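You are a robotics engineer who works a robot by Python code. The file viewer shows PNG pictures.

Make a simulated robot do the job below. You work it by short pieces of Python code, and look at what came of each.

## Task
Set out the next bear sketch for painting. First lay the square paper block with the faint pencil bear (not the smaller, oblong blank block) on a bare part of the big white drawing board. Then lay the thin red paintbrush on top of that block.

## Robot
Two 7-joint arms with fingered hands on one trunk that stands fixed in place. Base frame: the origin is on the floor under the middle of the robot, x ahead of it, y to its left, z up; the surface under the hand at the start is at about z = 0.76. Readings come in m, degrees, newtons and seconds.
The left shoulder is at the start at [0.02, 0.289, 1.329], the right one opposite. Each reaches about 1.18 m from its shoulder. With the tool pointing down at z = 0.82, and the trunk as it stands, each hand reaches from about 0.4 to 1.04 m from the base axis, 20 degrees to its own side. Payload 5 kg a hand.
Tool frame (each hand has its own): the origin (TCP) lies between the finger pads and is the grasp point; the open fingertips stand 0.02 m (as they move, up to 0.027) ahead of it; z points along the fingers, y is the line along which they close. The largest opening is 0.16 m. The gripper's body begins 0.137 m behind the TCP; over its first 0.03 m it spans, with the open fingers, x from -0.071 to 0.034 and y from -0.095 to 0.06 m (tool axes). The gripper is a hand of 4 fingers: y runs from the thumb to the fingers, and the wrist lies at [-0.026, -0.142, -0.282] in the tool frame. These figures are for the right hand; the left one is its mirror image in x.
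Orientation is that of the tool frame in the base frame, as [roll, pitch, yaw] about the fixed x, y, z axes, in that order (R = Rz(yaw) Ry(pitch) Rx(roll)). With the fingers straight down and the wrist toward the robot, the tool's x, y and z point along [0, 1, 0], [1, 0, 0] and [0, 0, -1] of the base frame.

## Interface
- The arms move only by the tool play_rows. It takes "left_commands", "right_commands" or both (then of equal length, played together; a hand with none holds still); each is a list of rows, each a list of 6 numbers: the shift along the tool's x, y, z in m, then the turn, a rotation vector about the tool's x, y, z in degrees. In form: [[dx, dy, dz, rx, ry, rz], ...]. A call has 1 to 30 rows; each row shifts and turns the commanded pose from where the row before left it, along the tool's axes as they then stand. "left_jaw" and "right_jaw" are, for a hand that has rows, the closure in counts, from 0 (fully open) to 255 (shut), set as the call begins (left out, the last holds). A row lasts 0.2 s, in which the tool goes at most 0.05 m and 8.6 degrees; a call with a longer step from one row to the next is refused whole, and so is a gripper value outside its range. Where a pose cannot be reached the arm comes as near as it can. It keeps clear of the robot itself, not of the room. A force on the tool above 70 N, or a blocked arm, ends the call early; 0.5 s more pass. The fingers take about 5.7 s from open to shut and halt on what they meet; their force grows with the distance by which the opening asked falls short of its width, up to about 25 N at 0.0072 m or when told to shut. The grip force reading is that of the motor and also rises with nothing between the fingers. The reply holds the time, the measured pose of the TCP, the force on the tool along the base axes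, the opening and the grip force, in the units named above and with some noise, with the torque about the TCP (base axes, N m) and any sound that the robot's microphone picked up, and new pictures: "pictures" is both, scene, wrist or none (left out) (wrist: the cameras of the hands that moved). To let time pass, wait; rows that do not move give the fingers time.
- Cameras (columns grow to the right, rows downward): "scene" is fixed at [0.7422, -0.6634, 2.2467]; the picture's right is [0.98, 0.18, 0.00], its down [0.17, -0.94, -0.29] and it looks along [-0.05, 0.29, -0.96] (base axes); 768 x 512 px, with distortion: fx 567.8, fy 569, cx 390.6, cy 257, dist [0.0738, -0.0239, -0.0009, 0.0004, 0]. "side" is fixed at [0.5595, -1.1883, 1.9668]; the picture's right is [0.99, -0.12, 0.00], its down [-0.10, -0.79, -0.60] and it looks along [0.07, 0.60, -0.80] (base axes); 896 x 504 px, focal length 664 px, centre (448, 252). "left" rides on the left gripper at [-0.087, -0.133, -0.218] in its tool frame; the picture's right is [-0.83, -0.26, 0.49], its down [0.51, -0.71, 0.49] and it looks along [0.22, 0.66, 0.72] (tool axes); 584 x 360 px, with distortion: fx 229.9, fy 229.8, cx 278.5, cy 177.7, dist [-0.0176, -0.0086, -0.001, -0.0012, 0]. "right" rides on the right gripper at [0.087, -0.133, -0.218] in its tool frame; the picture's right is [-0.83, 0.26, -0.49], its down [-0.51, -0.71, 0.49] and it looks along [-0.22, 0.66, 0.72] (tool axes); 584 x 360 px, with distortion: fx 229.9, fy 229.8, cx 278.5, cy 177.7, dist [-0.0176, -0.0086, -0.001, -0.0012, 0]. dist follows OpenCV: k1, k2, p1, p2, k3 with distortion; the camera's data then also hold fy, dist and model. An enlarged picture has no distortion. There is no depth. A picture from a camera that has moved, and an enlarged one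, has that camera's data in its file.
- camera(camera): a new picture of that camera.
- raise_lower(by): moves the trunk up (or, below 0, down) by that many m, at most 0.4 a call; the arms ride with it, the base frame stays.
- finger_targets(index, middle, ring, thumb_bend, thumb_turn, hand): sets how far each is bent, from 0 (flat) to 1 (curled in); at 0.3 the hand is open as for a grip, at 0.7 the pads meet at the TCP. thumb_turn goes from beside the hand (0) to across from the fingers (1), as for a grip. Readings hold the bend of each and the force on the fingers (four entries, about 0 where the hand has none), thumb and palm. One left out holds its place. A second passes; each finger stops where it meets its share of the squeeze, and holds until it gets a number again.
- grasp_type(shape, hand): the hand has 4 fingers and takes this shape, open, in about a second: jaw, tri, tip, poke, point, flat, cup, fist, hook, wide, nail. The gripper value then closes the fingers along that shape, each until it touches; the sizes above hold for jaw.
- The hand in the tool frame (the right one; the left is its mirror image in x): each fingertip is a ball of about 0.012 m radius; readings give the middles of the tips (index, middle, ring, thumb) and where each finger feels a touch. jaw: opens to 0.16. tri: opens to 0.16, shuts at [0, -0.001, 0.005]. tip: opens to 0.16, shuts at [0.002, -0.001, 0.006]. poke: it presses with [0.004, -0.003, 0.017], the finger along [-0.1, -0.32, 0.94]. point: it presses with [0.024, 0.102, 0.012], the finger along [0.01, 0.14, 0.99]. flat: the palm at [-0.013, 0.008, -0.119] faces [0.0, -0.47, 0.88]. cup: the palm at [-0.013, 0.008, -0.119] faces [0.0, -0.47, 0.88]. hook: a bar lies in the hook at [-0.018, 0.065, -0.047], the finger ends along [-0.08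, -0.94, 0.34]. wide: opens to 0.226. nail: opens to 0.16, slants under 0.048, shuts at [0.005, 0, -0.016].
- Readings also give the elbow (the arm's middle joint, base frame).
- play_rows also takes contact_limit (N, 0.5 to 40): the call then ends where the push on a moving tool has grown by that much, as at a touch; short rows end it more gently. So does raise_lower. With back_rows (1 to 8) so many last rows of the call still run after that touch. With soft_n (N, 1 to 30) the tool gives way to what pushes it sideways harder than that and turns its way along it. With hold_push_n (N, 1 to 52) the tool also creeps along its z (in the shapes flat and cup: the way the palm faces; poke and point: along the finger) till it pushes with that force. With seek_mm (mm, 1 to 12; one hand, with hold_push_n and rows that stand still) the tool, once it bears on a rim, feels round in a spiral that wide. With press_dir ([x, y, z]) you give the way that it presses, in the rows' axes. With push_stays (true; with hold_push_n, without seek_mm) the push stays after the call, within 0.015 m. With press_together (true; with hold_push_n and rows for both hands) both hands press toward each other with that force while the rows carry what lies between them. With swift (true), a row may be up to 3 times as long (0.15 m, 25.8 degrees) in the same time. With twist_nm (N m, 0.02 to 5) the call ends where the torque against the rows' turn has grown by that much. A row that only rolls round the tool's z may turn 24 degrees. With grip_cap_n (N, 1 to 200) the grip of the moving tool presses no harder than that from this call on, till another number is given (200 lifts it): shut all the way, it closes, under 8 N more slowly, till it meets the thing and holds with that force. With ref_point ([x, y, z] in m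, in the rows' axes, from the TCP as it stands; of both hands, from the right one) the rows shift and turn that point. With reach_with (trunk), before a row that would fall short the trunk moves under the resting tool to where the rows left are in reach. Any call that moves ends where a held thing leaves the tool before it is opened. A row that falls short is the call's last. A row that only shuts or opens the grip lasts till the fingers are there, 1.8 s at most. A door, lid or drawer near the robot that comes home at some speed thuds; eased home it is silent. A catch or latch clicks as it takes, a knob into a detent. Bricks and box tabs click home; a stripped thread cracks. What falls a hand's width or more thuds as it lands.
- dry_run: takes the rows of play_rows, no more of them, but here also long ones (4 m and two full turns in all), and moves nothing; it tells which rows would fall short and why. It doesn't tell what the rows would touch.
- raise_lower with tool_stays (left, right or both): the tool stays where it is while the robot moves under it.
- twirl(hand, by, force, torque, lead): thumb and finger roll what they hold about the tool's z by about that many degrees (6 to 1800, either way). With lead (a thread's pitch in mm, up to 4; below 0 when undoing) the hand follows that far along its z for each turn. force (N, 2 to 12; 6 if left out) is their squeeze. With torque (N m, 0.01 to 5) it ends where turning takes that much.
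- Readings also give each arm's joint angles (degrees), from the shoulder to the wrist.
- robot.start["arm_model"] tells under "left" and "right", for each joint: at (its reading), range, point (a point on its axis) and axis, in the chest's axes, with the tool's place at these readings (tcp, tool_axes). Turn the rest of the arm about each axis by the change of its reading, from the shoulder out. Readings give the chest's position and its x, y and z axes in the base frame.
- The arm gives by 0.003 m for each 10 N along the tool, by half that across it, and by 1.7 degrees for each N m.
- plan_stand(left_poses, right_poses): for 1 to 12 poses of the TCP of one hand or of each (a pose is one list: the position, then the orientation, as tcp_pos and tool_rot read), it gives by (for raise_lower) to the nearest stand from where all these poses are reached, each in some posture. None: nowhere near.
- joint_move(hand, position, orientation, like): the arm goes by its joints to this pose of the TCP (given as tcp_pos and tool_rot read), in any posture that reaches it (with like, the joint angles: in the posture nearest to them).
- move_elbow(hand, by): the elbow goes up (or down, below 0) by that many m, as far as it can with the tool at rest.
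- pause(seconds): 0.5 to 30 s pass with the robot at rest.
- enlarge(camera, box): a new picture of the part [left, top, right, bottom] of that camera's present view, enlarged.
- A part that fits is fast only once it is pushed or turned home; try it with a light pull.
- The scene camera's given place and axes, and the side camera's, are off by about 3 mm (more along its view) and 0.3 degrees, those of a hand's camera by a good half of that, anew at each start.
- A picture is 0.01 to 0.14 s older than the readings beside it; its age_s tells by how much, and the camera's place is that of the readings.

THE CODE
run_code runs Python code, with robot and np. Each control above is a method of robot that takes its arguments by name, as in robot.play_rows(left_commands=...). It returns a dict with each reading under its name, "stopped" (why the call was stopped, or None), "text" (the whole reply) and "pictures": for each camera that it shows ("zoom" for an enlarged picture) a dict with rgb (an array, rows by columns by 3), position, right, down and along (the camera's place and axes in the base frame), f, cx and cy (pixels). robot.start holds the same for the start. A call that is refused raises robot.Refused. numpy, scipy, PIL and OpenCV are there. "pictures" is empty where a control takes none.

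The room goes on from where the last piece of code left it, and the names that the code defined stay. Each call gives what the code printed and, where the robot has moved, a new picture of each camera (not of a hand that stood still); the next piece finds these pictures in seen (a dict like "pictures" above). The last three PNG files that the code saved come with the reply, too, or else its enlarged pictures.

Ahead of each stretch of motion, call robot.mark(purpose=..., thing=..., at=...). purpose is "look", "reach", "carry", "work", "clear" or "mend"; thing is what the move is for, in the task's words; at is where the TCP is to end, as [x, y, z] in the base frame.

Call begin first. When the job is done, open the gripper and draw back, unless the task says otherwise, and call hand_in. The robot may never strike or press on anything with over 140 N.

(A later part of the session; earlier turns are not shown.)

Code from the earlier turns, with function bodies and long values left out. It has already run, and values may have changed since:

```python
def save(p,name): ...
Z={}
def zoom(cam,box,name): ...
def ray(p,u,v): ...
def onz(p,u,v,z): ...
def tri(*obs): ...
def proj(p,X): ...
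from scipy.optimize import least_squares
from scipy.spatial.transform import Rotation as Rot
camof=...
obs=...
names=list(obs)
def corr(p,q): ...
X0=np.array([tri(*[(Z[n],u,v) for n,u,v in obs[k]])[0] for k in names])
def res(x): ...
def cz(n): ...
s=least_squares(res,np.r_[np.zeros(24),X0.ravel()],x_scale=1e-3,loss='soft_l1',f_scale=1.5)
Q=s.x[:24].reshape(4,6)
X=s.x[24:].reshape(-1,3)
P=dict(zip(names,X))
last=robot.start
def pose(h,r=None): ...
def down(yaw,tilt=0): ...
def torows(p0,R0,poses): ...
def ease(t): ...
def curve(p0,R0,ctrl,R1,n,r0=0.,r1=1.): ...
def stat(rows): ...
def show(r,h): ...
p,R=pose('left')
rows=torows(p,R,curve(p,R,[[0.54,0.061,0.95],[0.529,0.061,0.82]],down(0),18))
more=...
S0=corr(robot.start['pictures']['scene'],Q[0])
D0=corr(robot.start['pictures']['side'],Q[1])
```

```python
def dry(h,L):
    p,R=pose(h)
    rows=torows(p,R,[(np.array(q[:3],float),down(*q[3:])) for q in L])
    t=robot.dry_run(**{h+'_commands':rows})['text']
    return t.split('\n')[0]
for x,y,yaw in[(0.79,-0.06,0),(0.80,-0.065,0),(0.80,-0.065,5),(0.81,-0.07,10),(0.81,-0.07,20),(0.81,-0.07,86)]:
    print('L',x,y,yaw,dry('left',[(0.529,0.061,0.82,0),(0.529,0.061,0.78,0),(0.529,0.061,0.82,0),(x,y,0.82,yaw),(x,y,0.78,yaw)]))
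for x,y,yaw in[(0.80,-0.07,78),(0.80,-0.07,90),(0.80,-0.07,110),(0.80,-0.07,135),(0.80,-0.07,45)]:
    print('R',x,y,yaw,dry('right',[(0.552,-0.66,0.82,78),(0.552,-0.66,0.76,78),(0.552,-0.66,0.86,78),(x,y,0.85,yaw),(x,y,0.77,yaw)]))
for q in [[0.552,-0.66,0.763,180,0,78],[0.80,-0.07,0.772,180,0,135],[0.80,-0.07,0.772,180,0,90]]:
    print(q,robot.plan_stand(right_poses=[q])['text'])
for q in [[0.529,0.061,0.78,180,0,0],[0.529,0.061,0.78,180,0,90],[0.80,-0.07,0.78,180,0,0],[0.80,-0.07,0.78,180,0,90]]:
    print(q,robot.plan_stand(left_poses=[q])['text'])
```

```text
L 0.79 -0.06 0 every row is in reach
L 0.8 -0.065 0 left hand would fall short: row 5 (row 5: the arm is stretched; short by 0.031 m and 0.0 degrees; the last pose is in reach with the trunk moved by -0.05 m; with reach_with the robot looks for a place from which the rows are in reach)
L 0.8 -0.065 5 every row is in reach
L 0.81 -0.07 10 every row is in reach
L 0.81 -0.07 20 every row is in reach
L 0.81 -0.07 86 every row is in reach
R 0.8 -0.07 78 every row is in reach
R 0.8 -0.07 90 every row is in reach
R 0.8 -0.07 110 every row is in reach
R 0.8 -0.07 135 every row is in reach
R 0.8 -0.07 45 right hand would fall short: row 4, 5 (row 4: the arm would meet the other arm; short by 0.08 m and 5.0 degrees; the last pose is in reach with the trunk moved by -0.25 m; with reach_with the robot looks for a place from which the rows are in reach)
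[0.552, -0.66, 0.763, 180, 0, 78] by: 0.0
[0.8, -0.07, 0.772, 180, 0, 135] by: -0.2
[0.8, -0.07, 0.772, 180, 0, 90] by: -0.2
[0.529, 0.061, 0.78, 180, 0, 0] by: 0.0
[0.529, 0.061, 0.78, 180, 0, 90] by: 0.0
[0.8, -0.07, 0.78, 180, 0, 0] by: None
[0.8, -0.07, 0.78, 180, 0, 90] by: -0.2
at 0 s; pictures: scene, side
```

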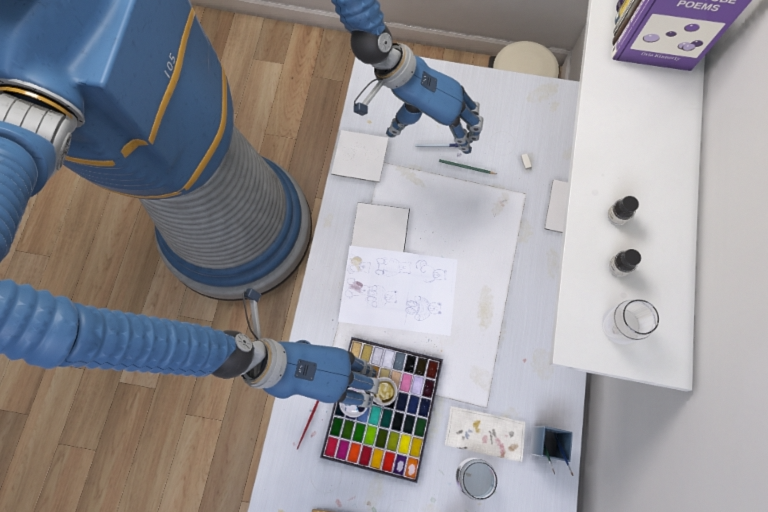

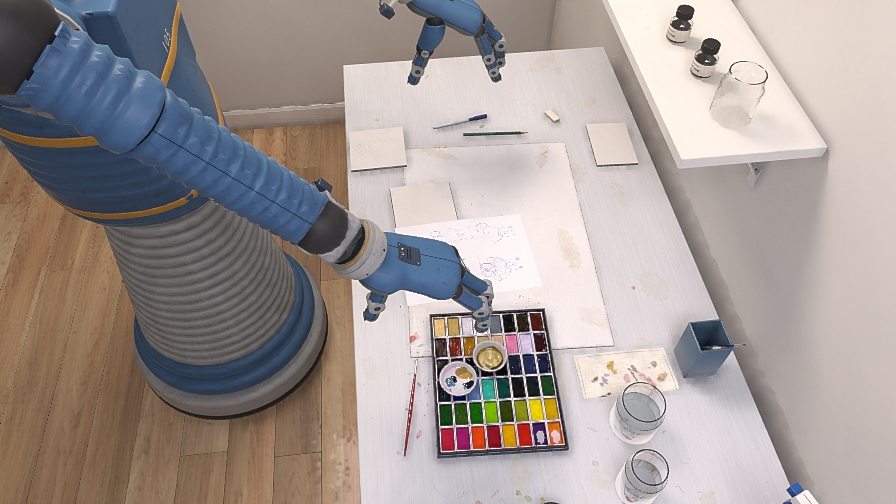

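```python
robot.mark(purpose='reach',thing='square paper block with the faint pencil bear',at=[0.529,0.061,0.779])
last=robot.raise_lower(by=-0.1)
last=robot.grasp_type(shape='tri',hand='left');show(last,'left')
p,R=pose('left')
rows=torows(p,R,curve(p,R,[[0.54,0.061,0.90],[0.529,0.061,0.808]],down(0),17));print(stat(rows))
t=robot.dry_run(left_commands=rows)['text'];print(t)
if 'every row is in reach' in t:
    last=robot.play_rows(left_commands=rows,left_jaw=8);show(last,'left')
    zoom('scene',[305,100,425,200],'a2');zoom('side',[325,100,445,200],'b2');zoom('left',[180,100,480,360],'l3')
```

```text
stopped None t 2.8
  left_tcp_pos [0.721, 0.0181, 0.912]
  left_tool_rot [-179.8, -0.1, 90.0]
  left_force [-0.9, -0.7, 1.0]
  left_wrist_torque [0.01, 0.01, 0.0]
  left_gripper_width 0.1587
  left_grasp_force 0.1
  left_shape tri
  left_bend [0.3, 0.3, 0.92, 0.3, 0.97]
  left_finger forces [0.0, 0.1, 0.1, 0.0, 0.1, 0.1]
  left_fingertips [[-0.0153, 0.0923, 0.0045], [0.0147, 0.0918, 0.0056], [0.0453, -0.0108, -0.0807], [-0.0002, -0.0929, 0.0031]]
  left_joint angles [133.9, -6.9, 25.7, 100.8, 82.3, 24.8, -71.5]
  left_elbow [0.36, 0.2195, 1.5104]
  tips base [[0.8133 0.0028 0.9072]
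 [0.8128 0.0328 0.9061]
 [0.7105 0.0633 0.9928]
 [0.6281 0.0179 0.9092]]
(17, np.float64(0.022948817151947878), np.float64(8.452576085670412))
every row is in reach
left fingertips at the last pose, as now bent (base frame): [[0.512, -0.03, 0.804], [0.543, -0.03, 0.803], [0.573, 0.073, 0.889], [0.528, 0.155, 0.806]]
stopped None t 7.4
  left_tcp_pos [0.5271, 0.0624, 0.8087]
  left_tool_rot [179.9, 0.0, 0.1]
  left_force [-0.3, 0.7, 0.4]
  left_wrist_torque [-0.03, 0.0, -0.04]
  left_gripper_width 0.1537
  left_grasp_force 0.0
  left_shape tri
  left_bend [0.31, 0.31, 0.95, 0.25, 0.98]
  left_finger forces [0.0, 0.0, 0.0, 0.1, 0.0, 0.0]
  left_fingertips [[-0.0149, 0.0883, 0.0065], [0.0146, 0.09, 0.0062], [0.0445, -0.0112, -0.0866], [-0.0002, -0.0915, 0.0037]]
  left_joint angles [120.0, 20.2, 29.1, 110.4, 8.5, -15.1, -99.5]
  left_elbow [0.4017, 0.4294, 1.4164]
  left joints allow a turn about the tool's z of [160.0, -360.0]
  tips base [[ 0.5124 -0.0259  0.8024]
 [ 0.5419 -0.0276  0.8027]
 [ 0.5716  0.0738  0.8953]
 [ 0.5267  0.1539  0.8048]]
a2 (512, 768, 3) {'position': array([ 0.7422, -0.6634,  2.2467]), 'right': array([0.9837, 0.1798, 0.    ]), 'down': array([ 0.1721, -0.9413, -0.2905]), 'along': array([-0.0522,  0.2857, -0.9569]), 'f': 2938.6, 'cx': 515.9, 'cy': 805.5, 'age_s': 0.054}
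b2 (504, 896, 3) {'position': array([ 0.5595, -1.1883,  1.9668]), 'right': array([ 0.9927, -0.1202,  0.    ]), 'down': array([-0.0959, -0.7921, -0.6028]), 'along': array([ 0.0725,  0.5985, -0.7979]), 'f': 3349.1, 'cx': 765.5, 'cy': 766.1, 'age_s': 0.05}
l3 (359, 584, 3) {'position': array([0.4398, 0.1969, 1.0276]), 'right': array([-0.8354,  0.2566, -0.486 ]), 'down': array([ 0.504 ,  0.7106, -0.4911]), 'along': array([ 0.2193, -0.6552, -0.7229]), 'f': 303.3, 'cx': 217.5, 'cy': 104.8, 'age_s': 0.047}
at 7 s; pictures: scene, right, left, side, a2.png, b2.png, l3.png
```

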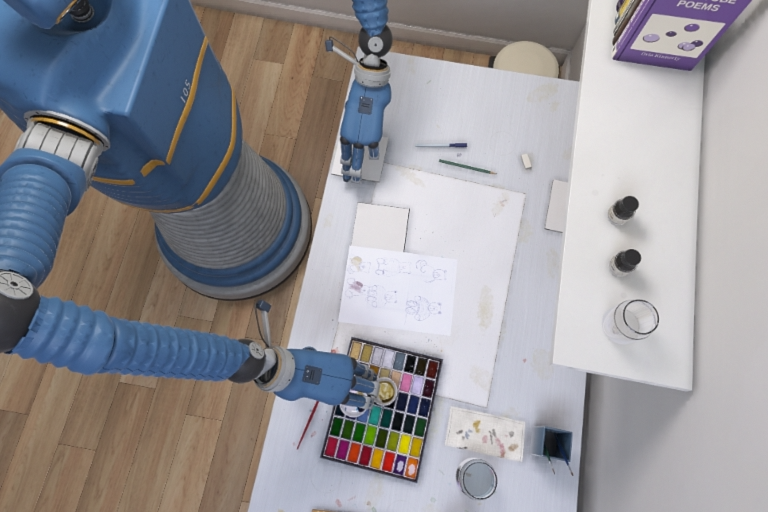

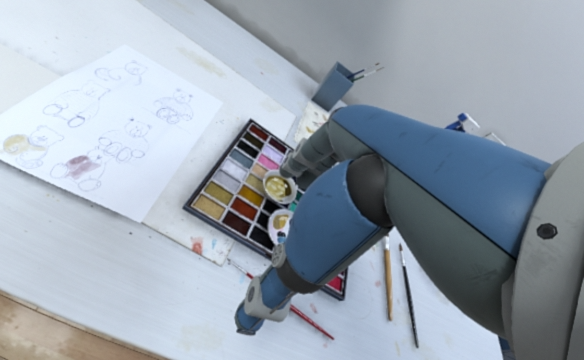

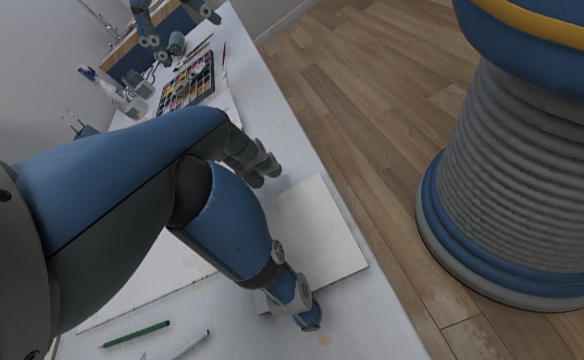

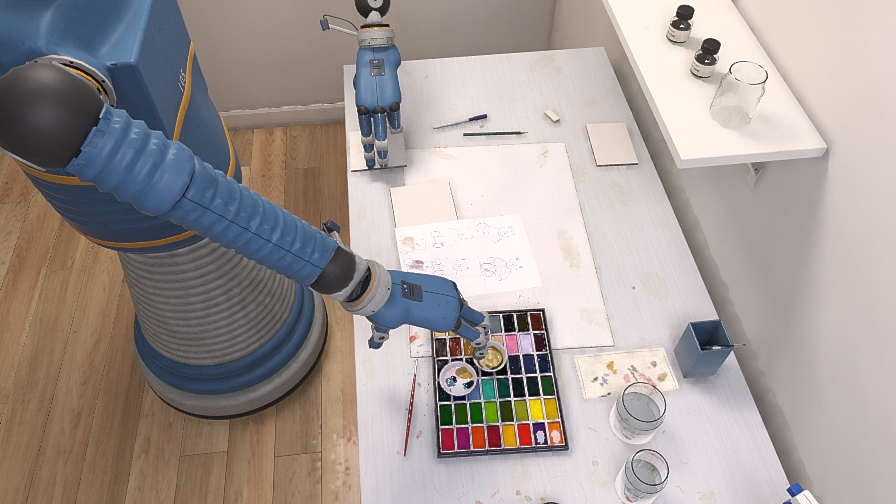

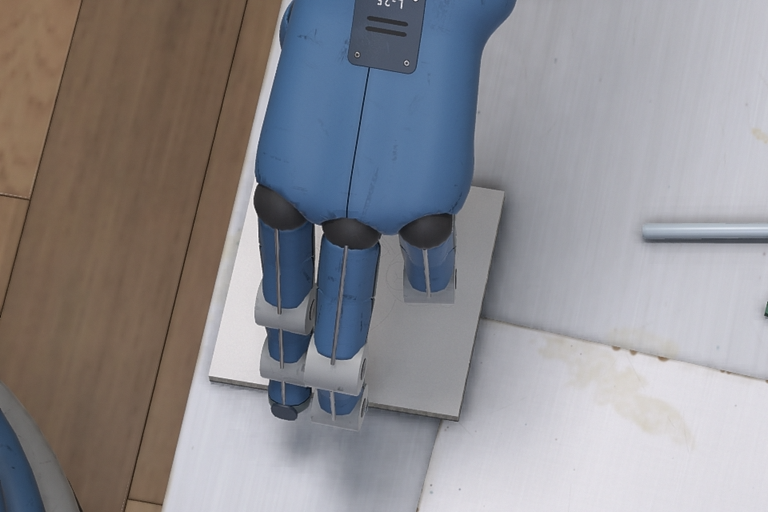

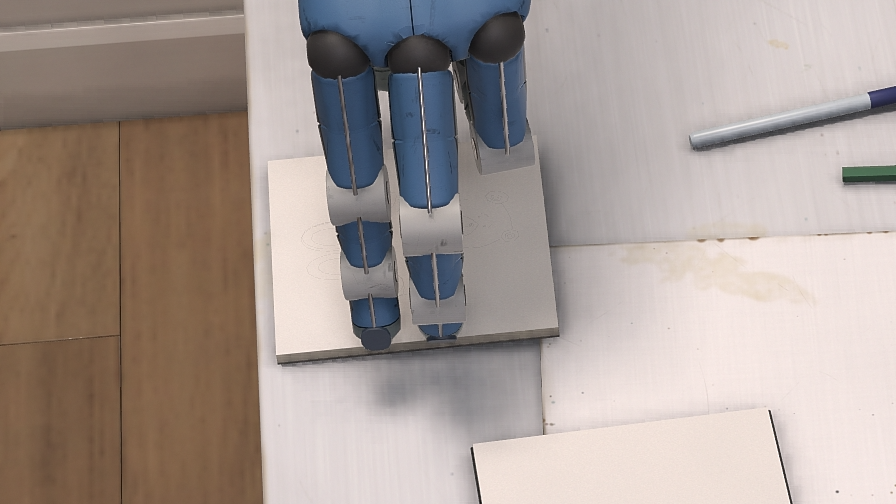

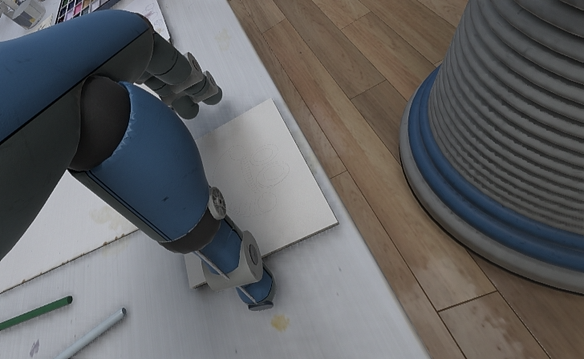

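```python
for k,uv in [('blkBL',(271,98)),('blkTL',(338,222)),('blkTR',(190,287))]:
    print(k,P[k],onz(Z['l3'],*uv,P[k][2]),proj(Z['l3'],P[k]))
zoom('right',[200,230,380,350],'r2')
```

```text
blkBL [ 0.4612 -0.0087  0.767 ] [ 0.4596 -0.0076  0.767 ] [[269.3349  97.9868]]
blkTL [0.4613 0.1307 0.7673] [0.4591 0.1313 0.7673] [[335.0481 222.3409]]
blkTR [0.601  0.1315 0.7691] [0.5985 0.1301 0.7691] [[187.9444 289.8688]]
r2 (359, 584, 3) {'position': array([ 0.4608, -0.4773,  1.0939]), 'right': array([ 0.2595, -0.8367,  0.4822]), 'down': array([-0.7109, -0.5034, -0.4912]), 'along': array([ 0.6537, -0.2153, -0.7255]), 'f': 666.1, 'cx': 256.7, 'cy': -151.9, 'age_s': 0.036}
at 7 s; pictures: r2.png
```

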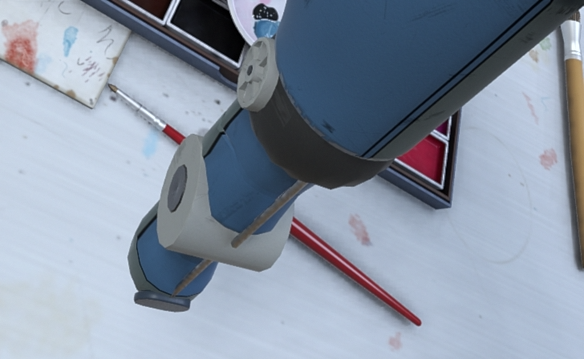

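```python
p,R=pose('left');RG=down(0.2,-0.7)
poses=[(np.array([0.530,0.0605,z]),RG) for z in(0.803,0.798,0.793,0.788,0.784,0.781,0.779,0.7775,0.776,0.7745,0.773)]
last=robot.play_rows(left_commands=torows(p,R,poses),contact_limit=3);show(last,'left')
zoom('side',[335,110,435,190],'b2');zoom('left',[220,140,400,360],'l3')
```

```text
stopped stopped in row 10 (left hand): the force on the tool changed by as much as was asked; the commanded pose now lies on the row's line, as far along as the tool got t 10.0
  left_tcp_pos [0.5307, 0.0598, 0.7774]
  left_tool_rot [178.8, 0.0, -0.1]
  left_force [-0.3, 1.4, 0.7]
  left_wrist_torque [-0.04, -0.01, 0.0]
  left_gripper_width 0.1537
  left_grasp_force 0.0
  left_shape tri
  left_bend [0.31, 0.31, 0.95, 0.25, 0.98]
  left_finger forces [0.1, 1.1, 0.0, 0.0, 0.5, 0.0]
  left_fingertips [[-0.0149, 0.0883, 0.0065], [0.0146, 0.09, 0.0062], [0.0445, -0.0112, -0.0866], [-0.0002, -0.0915, 0.0037]]
  left_touch [None, [0.0218, 0.0931, 0.0201], None, [-0.0003, -0.0906, 0.0165]]
  left_joint angles [115.2, 21.4, 30.5, 108.0, 7.2, -14.2, -101.2]
  left_elbow [0.4153, 0.4397, 1.3819]
  left joints allow a turn about the tool's z of [160.0, -360.0]
  tips base [[ 0.5156 -0.0286  0.7728]
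 [ 0.5451 -0.0303  0.7731]
 [ 0.5752  0.0727  0.8637]
 [ 0.5307  0.1512  0.7718]]
b2 (504, 896, 3) {'position': array([ 0.5595, -1.1883,  1.9668]), 'right': array([ 0.9927, -0.1202,  0.    ]), 'down': array([-0.0959, -0.7921, -0.6028]), 'along': array([ 0.0725,  0.5985, -0.7979]), 'f': 4186.4, 'cx': 844.9, 'cy': 894.6, 'age_s': 0.07}
l3 (359, 584, 3) {'position': array([0.4454, 0.1975, 0.9953]), 'right': array([-0.8331,  0.2507, -0.4931]), 'down': array([ 0.5081,  0.6993, -0.5029]), 'along': array([ 0.2188, -0.6695, -0.7099]), 'f': 366.0, 'cx': 239.5, 'cy': 60.3, 'age_s': 0.033}
at 10 s; pictures: scene, left, side, b2.png, l3.png
```

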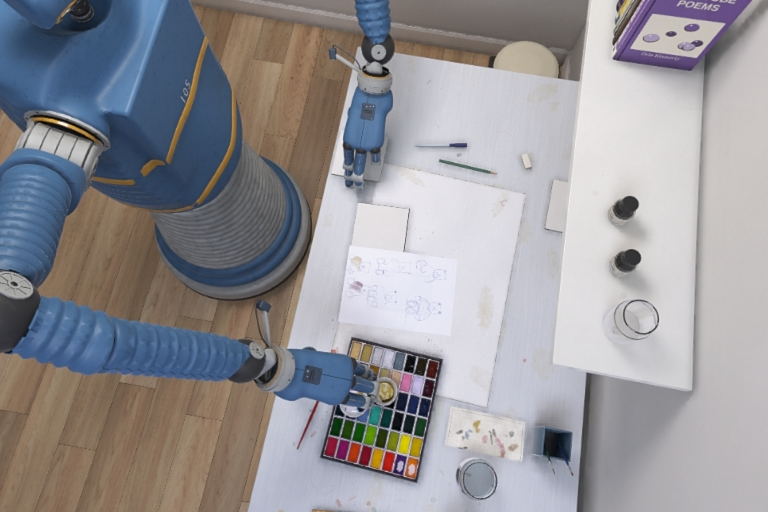

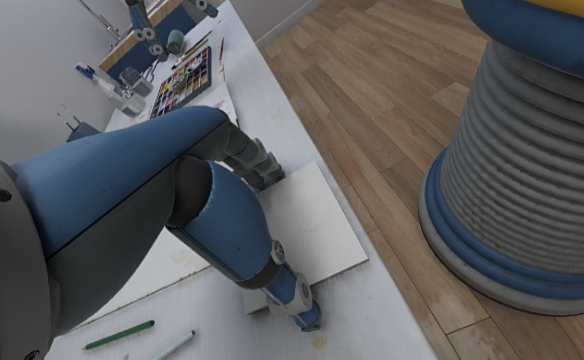

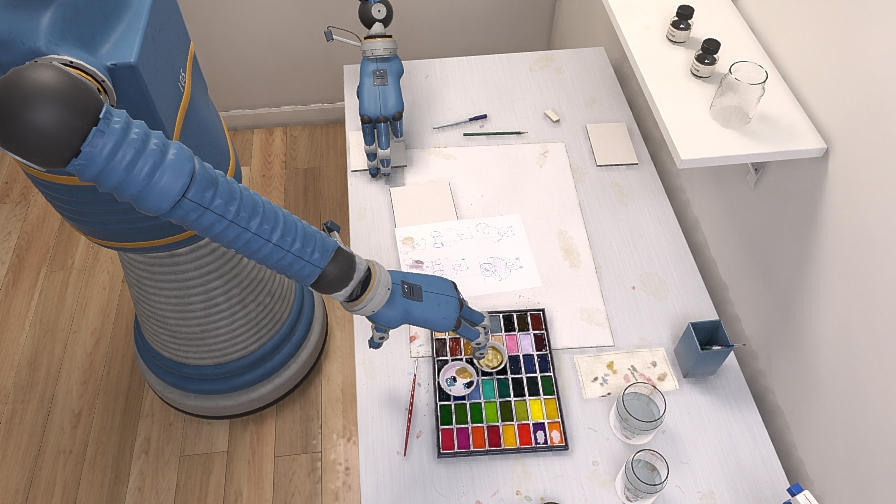

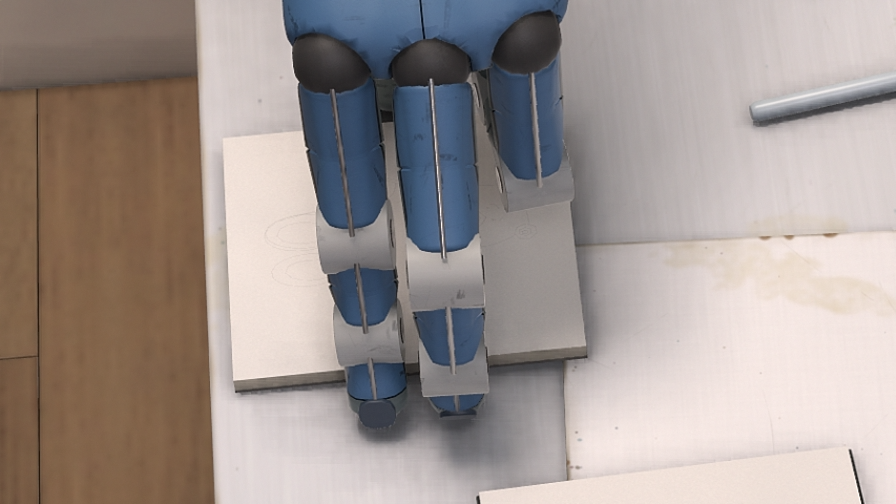

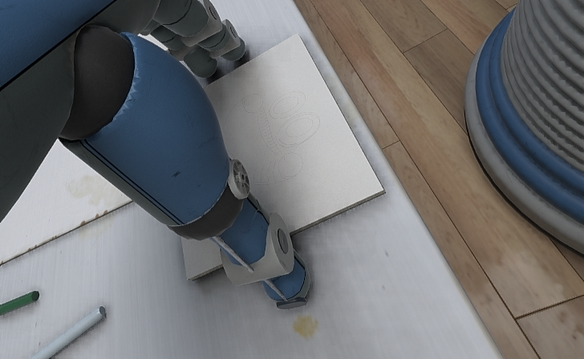

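```python
last=robot.play_rows(left_commands=[[0]*6]*5,left_jaw=255,grip_cap_n=10,hold_push_n=2.5);show(last,'left')
zoom('side',[335,110,435,190],'b2');zoom('left',[220,140,400,360],'l3')
```

```text
stopped None t 12.3
  left_tcp_pos [0.5317, 0.0608, 0.78]
  left_tool_rot [179.2, -0.2, 0.1]
  left_force [0.6, 0.2, 3.1]
  left_mean force [0.13, 0.07, 3.08]
  left_wrist_torque [-0.03, -0.03, 0.04]
  left_gripper_width 0.1438
  left_grasp_force 5.1
  left_shape tri
  left_bend [0.33, 0.38, 0.99, 0.34, 0.98]
  left_finger forces [0.0, 3.2, 0.1, 0.0, 2.8, 0.1]
  left_fingertips [[-0.0144, 0.082, 0.0081], [0.0151, 0.0765, 0.0062], [0.0443, -0.0102, -0.0945], [-0.0005, -0.0839, 0.0046]]
  left_touch [None, [0.0188, 0.0726, 0.0169], None, [-0.0005, -0.0746, 0.0127]]
  left_joint angles [115.5, 21.1, 30.3, 108.1, 7.1, -14.3, -100.9]
  left_elbow [0.4131, 0.4349, 1.3859]
  left joints allow a turn about the tool's z of [160.0, -360.0]
  tips base [[ 0.5175 -0.0213  0.773 ]
 [ 0.547  -0.0158  0.7749]
 [ 0.5757  0.0724  0.8745]
 [ 0.5311  0.1446  0.7742]]
b2 (504, 896, 3) {'position': array([ 0.5595, -1.1883,  1.9668]), 'right': array([ 0.9927, -0.1202,  0.    ]), 'down': array([-0.0959, -0.7921, -0.6028]), 'along': array([ 0.0725,  0.5985, -0.7979]), 'f': 4186.4, 'cx': 844.9, 'cy': 894.6, 'age_s': 0.087}
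l3 (359, 584, 3) {'position': array([0.444 , 0.1963, 0.995 ]), 'right': array([-0.833 ,  0.2531, -0.4919]), 'down': array([ 0.5081,  0.7018, -0.4993]), 'along': array([ 0.2189, -0.6658, -0.7133]), 'f': 366.0, 'cx': 239.5, 'cy': 60.3, 'age_s': 0.05}
at 12 s; pictures: scene, left, side, b2.png, l3.png
```

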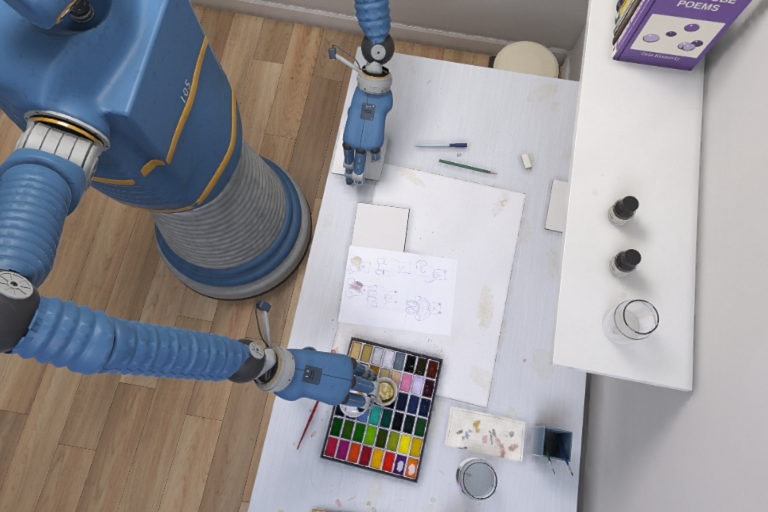

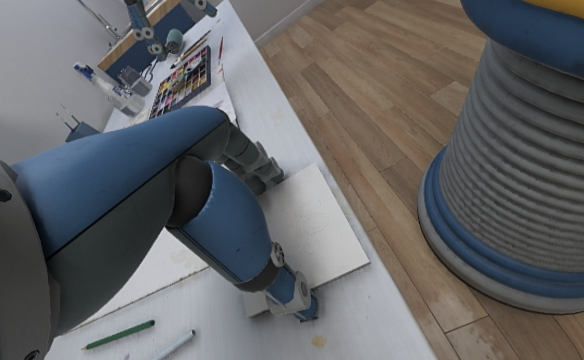

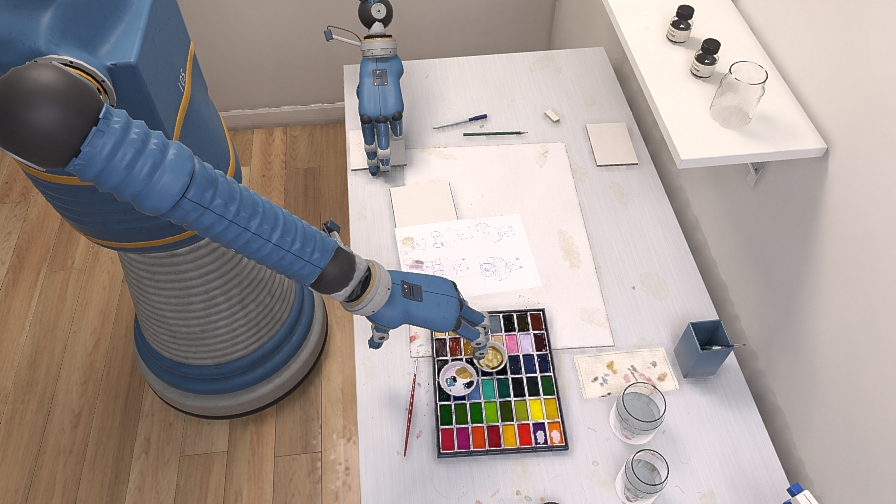

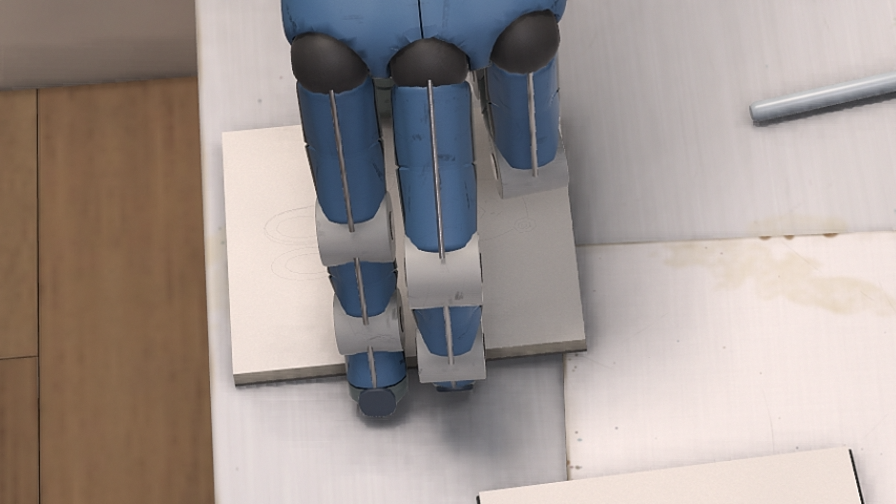

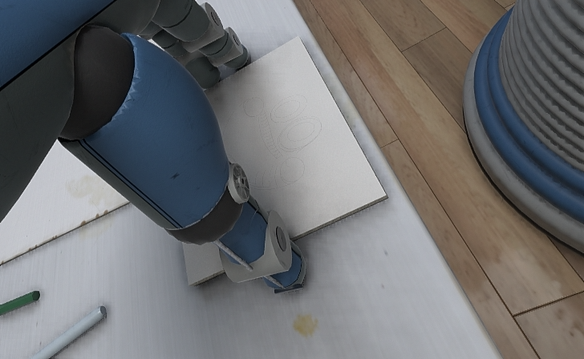

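```python
print(last['text'])
r=robot.camera(camera='left');print(r['text'])
last=robot.pause(seconds=0.5);show(last,'left')
zoom('left',[235,150,305,210],'l4');zoom('left',[270,275,340,335],'l5');zoom('right',[0,20,120,110],'r3')
```

```text
time: 12.3
left_tcp_pos: [0.5317, 0.0608, 0.78]
left_tool_rot: [179.2, -0.2, 0.1]
left_force: [0.6, 0.2, 3.1]
left_mean force: [0.13, 0.07, 3.08]
left_wrist_torque: [-0.03, -0.03, 0.04]
left_gripper_width: 0.1438
left_grasp_force: 5.1
left_shape: tri
left_bend: [0.33, 0.38, 0.99, 0.34, 0.98]
left_finger forces: [0.0, 3.2, 0.1, 0.0, 2.8, 0.1]
left_fingertips: [[-0.0144, 0.082, 0.0081], [0.0151, 0.0765, 0.0062], [0.0443, -0.0102, -0.0945], [-0.0005, -0.0839, 0.0046]]
left_touch: [-, [0.0188, 0.0726, 0.0169], -, [-0.0005, -0.0746, 0.0127]]
left_joint angles: [115.5, 21.1, 30.3, 108.1, 7.1, -14.3, -100.9]
left_elbow: [0.4131, 0.4349, 1.3859]
right_tcp_pos: [0.5933, -0.5624, 0.8766]
right_tool_rot: [-179.9, -0.1, 89.9]
right_force: [0.5, 0.4, -0.7]
right_mean force: [-0.22, 0.12, -0.04]
right_wrist_torque: [0.0, 0.01, 0.0]
right_gripper_width: 0.1597
right_grasp_force: 0.1
right_shape: jaw
right_bend: [0.3, 0.3, 0.3, 0.3, 0.97]
right_finger forces: [0.0, 0.0, 0.0, 0.0, 0.1, 0.0]
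right_fingertips: [[0.0104, 0.0909, 0.0052], [-0.0185, 0.0917, 0.0061], [-0.0475, 0.0936, -0.0007], [-0.0006, -0.0929, 0.0037]]
right_joint angles: [152.4, 43.3, -16.7, 114.8, 9.6, 6.9, -55.3]
right_elbow: [0.1966, -0.6035, 1.4946]
left joints allow a turn about the tool's z of: [160.0, -360.0]
trunk travel left (down, up): [-0.231, 0.459]
chest position: [0.0079, -0.0044, 1.2281]
chest axes: [[1.0, 0.0, -0.0067], [0.0, 1.0, 0.0025], [0.0067, -0.0025, 1.0]]
taken
stopped None t 12.8
  left_tcp_pos [0.5317, 0.0608, 0.78]
  left_tool_rot [179.2, -0.2, 0.1]
  left_force [1.0, 0.0, 4.2]
  left_mean force [0.34, 0.31, 3.12]
  left_wrist_torque [-0.05, -0.06, 0.0]
  left_gripper_width 0.1438
  left_grasp_force 4.9
  left_shape tri
  left_bend [0.33, 0.38, 0.99, 0.34, 0.98]
  left_finger forces [0.1, 3.4, 0.0, 0.0, 3.0, 0.1]
  left_fingertips [[-0.0144, 0.082, 0.0081], [0.0151, 0.0765, 0.0062], [0.0443, -0.0102, -0.0945], [-0.0005, -0.0839, 0.0046]]
  left_touch [None, [0.0189, 0.0728, 0.0174], None, [0.0001, -0.077, 0.0131]]
  left_joint angles [115.5, 21.1, 30.3, 108.1, 7.1, -14.2, -101.0]
  left_elbow [0.4131, 0.4349, 1.3859]
  tips base [[ 0.5175 -0.0213  0.773 ]
 [ 0.547  -0.0158  0.7749]
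 [ 0.5757  0.0724  0.8745]
 [ 0.5311  0.1446  0.7742]]
l4 (359, 584, 3) {'position': array([0.4439, 0.1963, 0.995 ]), 'right': array([-0.8329,  0.2531, -0.4921]), 'down': array([ 0.5082,  0.7017, -0.4993]), 'along': array([ 0.2189, -0.6659, -0.7131]), 'f': 1375.8, 'cx': 342.6, 'cy': 165.6, 'age_s': 0.026}
l5 (359, 584, 3) {'position': array([0.4439, 0.1963, 0.995 ]), 'right': array([-0.8329,  0.2531, -0.4921]), 'down': array([ 0.5082,  0.7017, -0.4993]), 'along': array([ 0.2189, -0.6659, -0.7131]), 'f': 1332.1, 'cx': 135.3, 'cy': -566.8, 'age_s': 0.026}
r3 (359, 584, 3) {'position': array([ 0.4608, -0.4773,  1.0938]), 'right': array([ 0.2593, -0.8367,  0.4823]), 'down': array([-0.7109, -0.5034, -0.4913]), 'along': array([ 0.6538, -0.2155, -0.7253]), 'f': 805.2, 'cx': 1101.3, 'cy': 598.7, 'age_s': 0.049}
at 13 s; pictures: scene, side, l4.png, l5.png, r3.png
```

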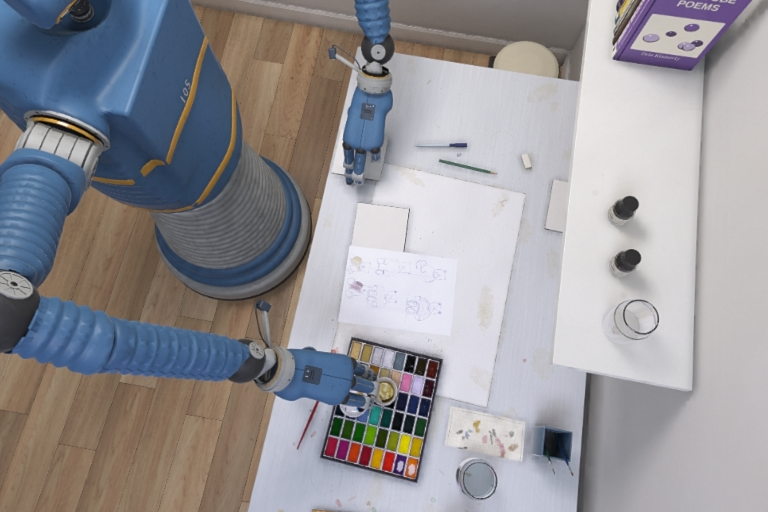

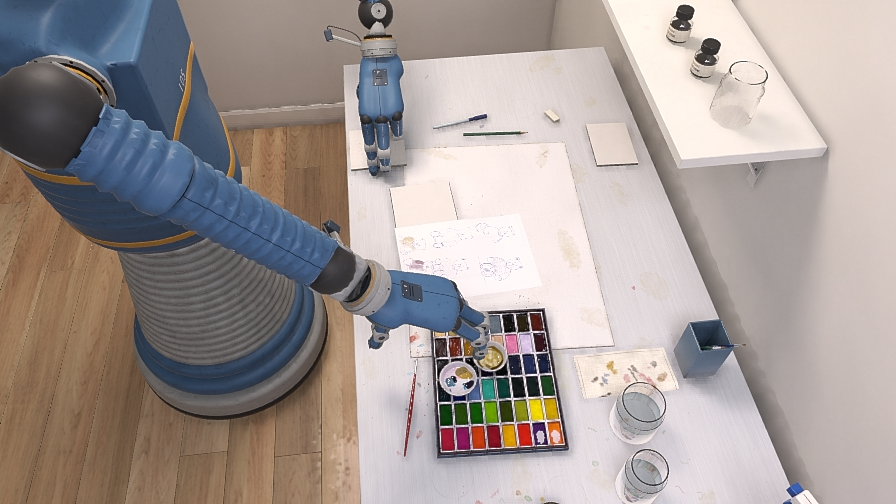

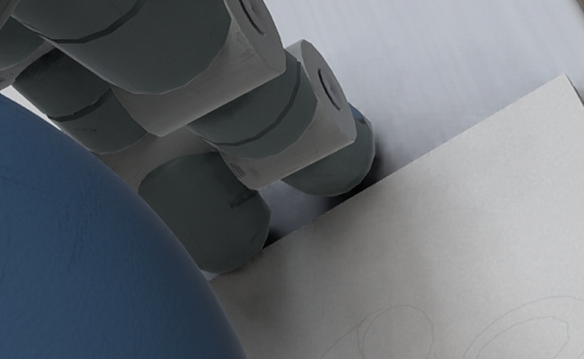

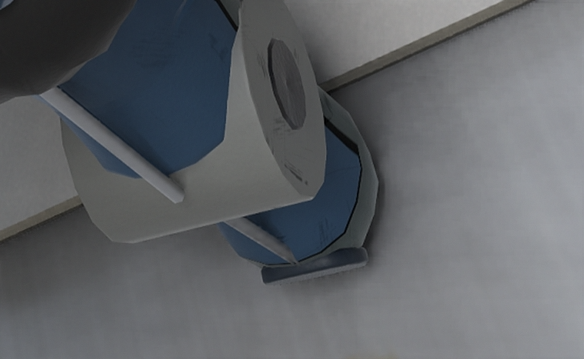

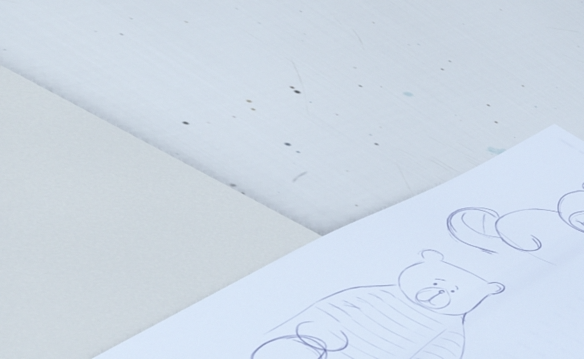

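```python
robot.mark(purpose='mend',thing='square paper block with the faint pencil bear',at=[0.532,0.063,0.778])
p,R=pose('left')
poses=[(p,R),(p+[0,0.001,0.003],R),(p+[0,0.002,0.009],R),(p+[0,0.002,0.016],R)]
last=robot.play_rows(left_commands=torows(p,R,poses),left_jaw=4)
last=robot.grasp_type(shape='tip',hand='left');show(last,'left')
zoom('side',[335,110,435,190],'b2');zoom('left',[220,140,400,360],'l3');zoom('scene',[315,110,415,200],'a2')
```

```text
stopped None t 15.8
  left_tcp_pos [0.5309, 0.0636, 0.795]
  left_tool_rot [179.4, -0.1, -0.1]
  left_force [-0.8, 1.2, 0.4]
  left_wrist_torque [0.03, -0.01, -0.03]
  left_gripper_width 0.16
  left_grasp_force 0.0
  left_shape tip
  left_bend [0.3, 0.92, 0.95, 0.3, 0.97]
  left_finger forces [0.0, 0.0, 0.1, 0.0, 0.1, 0.0]
  left_fingertips [[-0.0015, 0.0919, 0.0039], [0.0163, -0.0046, -0.0701], [0.0449, -0.0107, -0.0866], [-0.0006, -0.0928, 0.0028]]
  left_joint angles [117.6, 21.3, 29.9, 109.0, 7.2, -15.1, -100.0]
  left_elbow [0.4096, 0.4332, 1.3997]
  tips base [[ 0.5292 -0.0283  0.7921]
 [ 0.5471  0.0689  0.8651]
 [ 0.5757  0.0751  0.8816]
 [ 0.5305  0.1564  0.7912]]
b2 (504, 896, 3) {'position': array([ 0.5595, -1.1883,  1.9668]), 'right': array([ 0.9927, -0.1202,  0.    ]), 'down': array([-0.0959, -0.7921, -0.6028]), 'along': array([ 0.0725,  0.5985, -0.7979]), 'f': 4186.4, 'cx': 844.9, 'cy': 894.6, 'age_s': 0.063}
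l3 (359, 584, 3) {'position': array([0.4441, 0.1989, 1.0123]), 'right': array([-0.8341,  0.2528, -0.4904]), 'down': array([ 0.5066,  0.7027, -0.4996]), 'along': array([ 0.2183, -0.6651, -0.7142]), 'f': 366.0, 'cx': 239.5, 'cy': 60.3, 'age_s': 0.026}
a2 (512, 768, 3) {'position': array([ 0.7422, -0.6634,  2.2467]), 'right': array([0.9837, 0.1798, 0.    ]), 'down': array([ 0.1721, -0.9413, -0.2905]), 'along': array([-0.0522,  0.2857, -0.9569]), 'f': 3260.2, 'cx': 530.5, 'cy': 837.6, 'age_s': 0.067}
at 16 s; pictures: scene, left, side, b2.png, l3.png, a2.png
```

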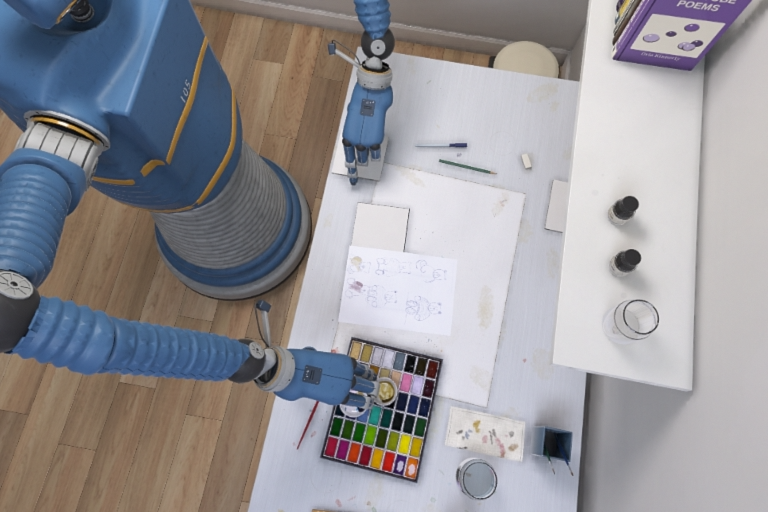

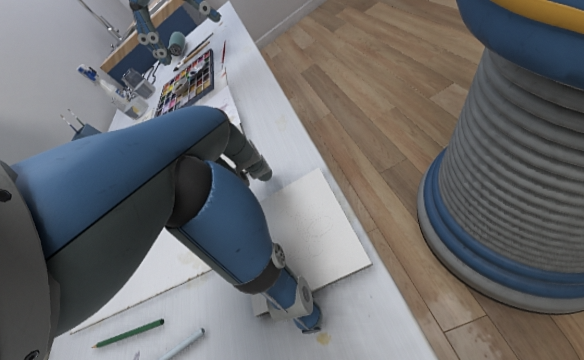

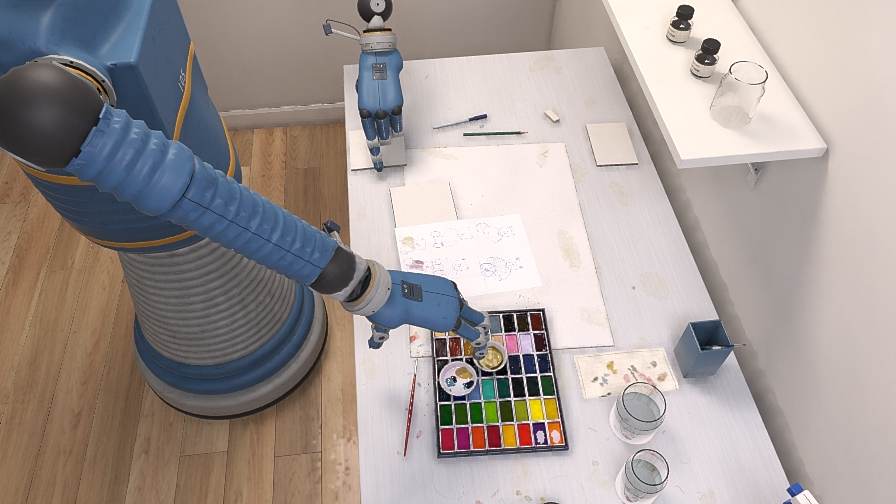

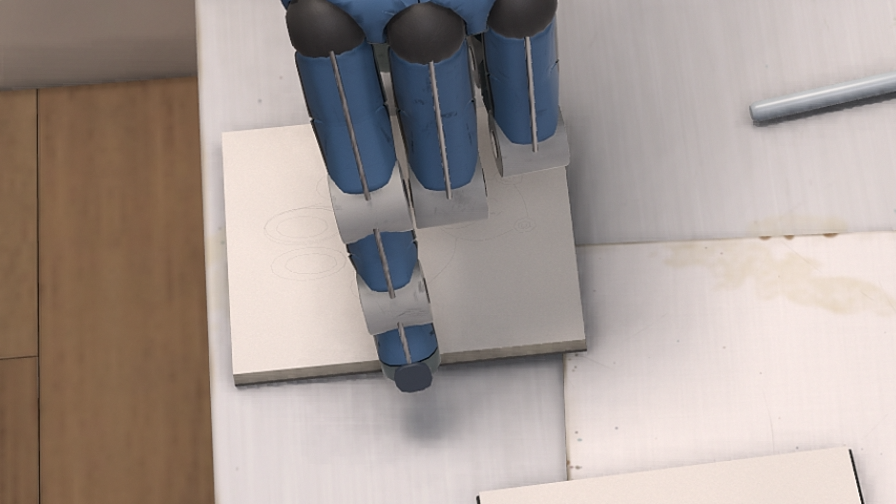

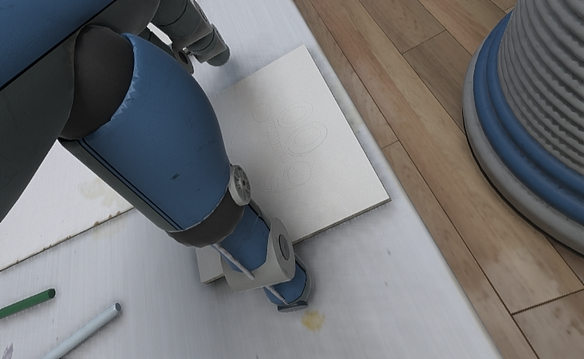

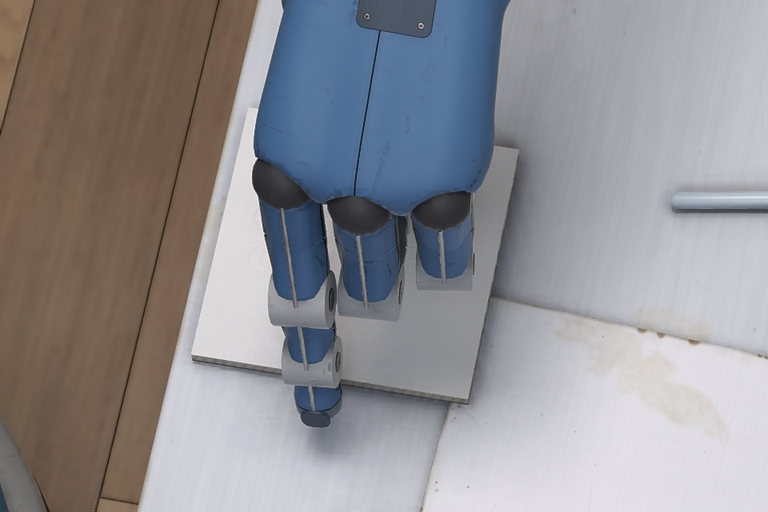

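```python
camof.update(a2='S',b2='D')
cs=np.array([onz(cz('a2'),*uv,z) for uv,z in [((248,107),.767),((519,149),.769),((469,399),.769),((192,355),.767)]]);print(cs,cs.mean(0))
p,R=pose('left');tips=p+R.apply(np.array(last['left_fingertips']))
print(proj(cz('b2'),tips[0]),proj(cz('a2'),tips[0]),onz(cz('b2'),410,362,tips[0][2]),onz(cz('a2'),318,402,tips[0][2]),tips[0])
print([onz(Z['l3'],*uv,z) for uv,z in[((304,44),.7665),((391,199),.7665),((202,282),.768)]],proj(Z['l3'],tips[[0,3]]))
```

```text
[[ 0.4611  0.1347  0.767 ]
 [ 0.6012  0.1352  0.769 ]
 [ 0.6017 -0.0048  0.769 ]
 [ 0.4619 -0.0055  0.767 ]] [0.5315 0.0649 0.768 ]
[[403.6511 356.1954]] [[313.0006 398.1383]] [ 0.5316 -0.0317  0.7921] [ 0.5321 -0.03    0.7921] [ 0.5292 -0.0283  0.7921]
[array([ 0.4595, -0.0069,  0.7665]), array([0.4585, 0.1336, 0.7665]), array([0.5984, 0.1318, 0.768 ])] [[216.6032  53.0134]
 [285.2365 282.2096]]
at 16 s; pictures: none, as the robot has not moved
```

```python
robot.mark(purpose='reach',thing='square paper block with the faint pencil bear',at=[0.5305,0.063,0.778])
p,R=pose('left');RG=down(0.3,-0.7)
poses=[(np.array([0.5305,0.0625,z]),RG) for z in(0.790,0.785,0.781,0.779,0.7775,0.776,0.7745,0.773)]
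last=robot.play_rows(left_commands=torows(p,R,poses),left_jaw=17,contact_limit=3);show(last,'left')
if last['stopped'] and last['left_tcp_pos'][2]<0.7795:
    last=robot.play_rows(left_commands=[[0]*6]*5,left_jaw=255,grip_cap_n=10,hold_push_n=3);show(last,'left')
zoom('side',[335,110,435,190],'b2');zoom('left',[220,140,400,360],'l3')
```

```text
stopped stopped in row 8 (left hand): the force on the tool changed by as much as was asked; the commanded pose now lies on the row's line, as far along as the tool got t 17.9
  left_tcp_pos [0.5315, 0.0631, 0.7761]
  left_tool_rot [179.6, 0.1, 0.4]
  left_force [-0.2, 1.2, 0.8]
  left_wrist_torque [0.14, -0.03, -0.09]
  left_gripper_width 0.1444
  left_grasp_force 0.1
  left_shape tip
  left_bend [0.32, 0.93, 0.95, 0.34, 0.98]
  left_finger forces [0.0, 0.1, 0.0, 0.0, 1.7, 0.0]
  left_fingertips [[0.0002, 0.0889, 0.0057], [0.0156, -0.0052, -0.0732], [0.0449, -0.0107, -0.0866], [-0.0006, -0.0881, 0.004]]
  left_touch [None, None, None, [-0.0006, -0.0884, 0.0148]]
  left_joint angles [115.5, 21.0, 30.1, 108.2, 6.7, -13.8, -100.1]
  left_elbow [0.4124, 0.4334, 1.3836]
  left joints allow a turn about the tool's z of [160.0, -360.0]
  tips base [[ 0.5323 -0.0258  0.771 ]
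 [ 0.5472  0.0689  0.8492]
 [ 0.5765  0.0747  0.8625]
 [ 0.5303  0.1512  0.7715]]
stopped None t 20.2
  left_tcp_pos [0.5304, 0.0622, 0.7793]
  left_tool_rot [179.6, 0.1, 0.4]
  left_force [-0.6, 0.7, 4.2]
  left_mean force [-0.08, 0.52, 3.81]
  left_wrist_torque [0.14, 0.0, -0.06]
  left_gripper_width 0.137
  left_grasp_force 10.7
  left_shape tip
  left_bend [0.36, 1.0, 1.0, 0.36, 0.98]
  left_finger forces [7.2, 0.0, 0.0, 0.1, 8.7, 0.0]
  left_fingertips [[0.001, 0.0777, 0.0073], [0.0158, -0.0046, -0.0918], [0.0444, -0.0071, -0.103], [-0.0005, -0.0815, 0.0048]]
  left_touch [[0.0002, 0.0684, 0.0099], None, None, [0.0, -0.072, 0.0102]]
  left_joint angles [115.7, 20.9, 30.1, 108.3, 6.8, -13.9, -100.0]
  left_elbow [0.4153, 0.4323, 1.3874]
  left joints allow a turn about the tool's z of [160.0, -360.0]
  tips base [[ 0.5319 -0.0155  0.7725]
 [ 0.5463  0.0676  0.871 ]
 [ 0.5749  0.0703  0.8822]
 [ 0.5293  0.1437  0.7739]]
b2 (504, 896, 3) {'position': array([ 0.5595, -1.1883,  1.9668]), 'right': array([ 0.9927, -0.1202,  0.    ]), 'down': array([-0.0959, -0.7921, -0.6028]), 'along': array([ 0.0725,  0.5985, -0.7979]), 'f': 4186.4, 'cx': 844.9, 'cy': 894.6, 'age_s': 0.079}
l3 (359, 584, 3) {'position': array([0.4435, 0.1975, 0.9969]), 'right': array([-0.8364,  0.25  , -0.4877]), 'down': array([ 0.5007,  0.7105, -0.4945]), 'along': array([ 0.2229, -0.6578, -0.7194]), 'f': 366.0, 'cx': 239.5, 'cy': 60.3, 'age_s': 0.043}
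at 20 s; pictures: scene, left, side, b2.png, l3.png
```

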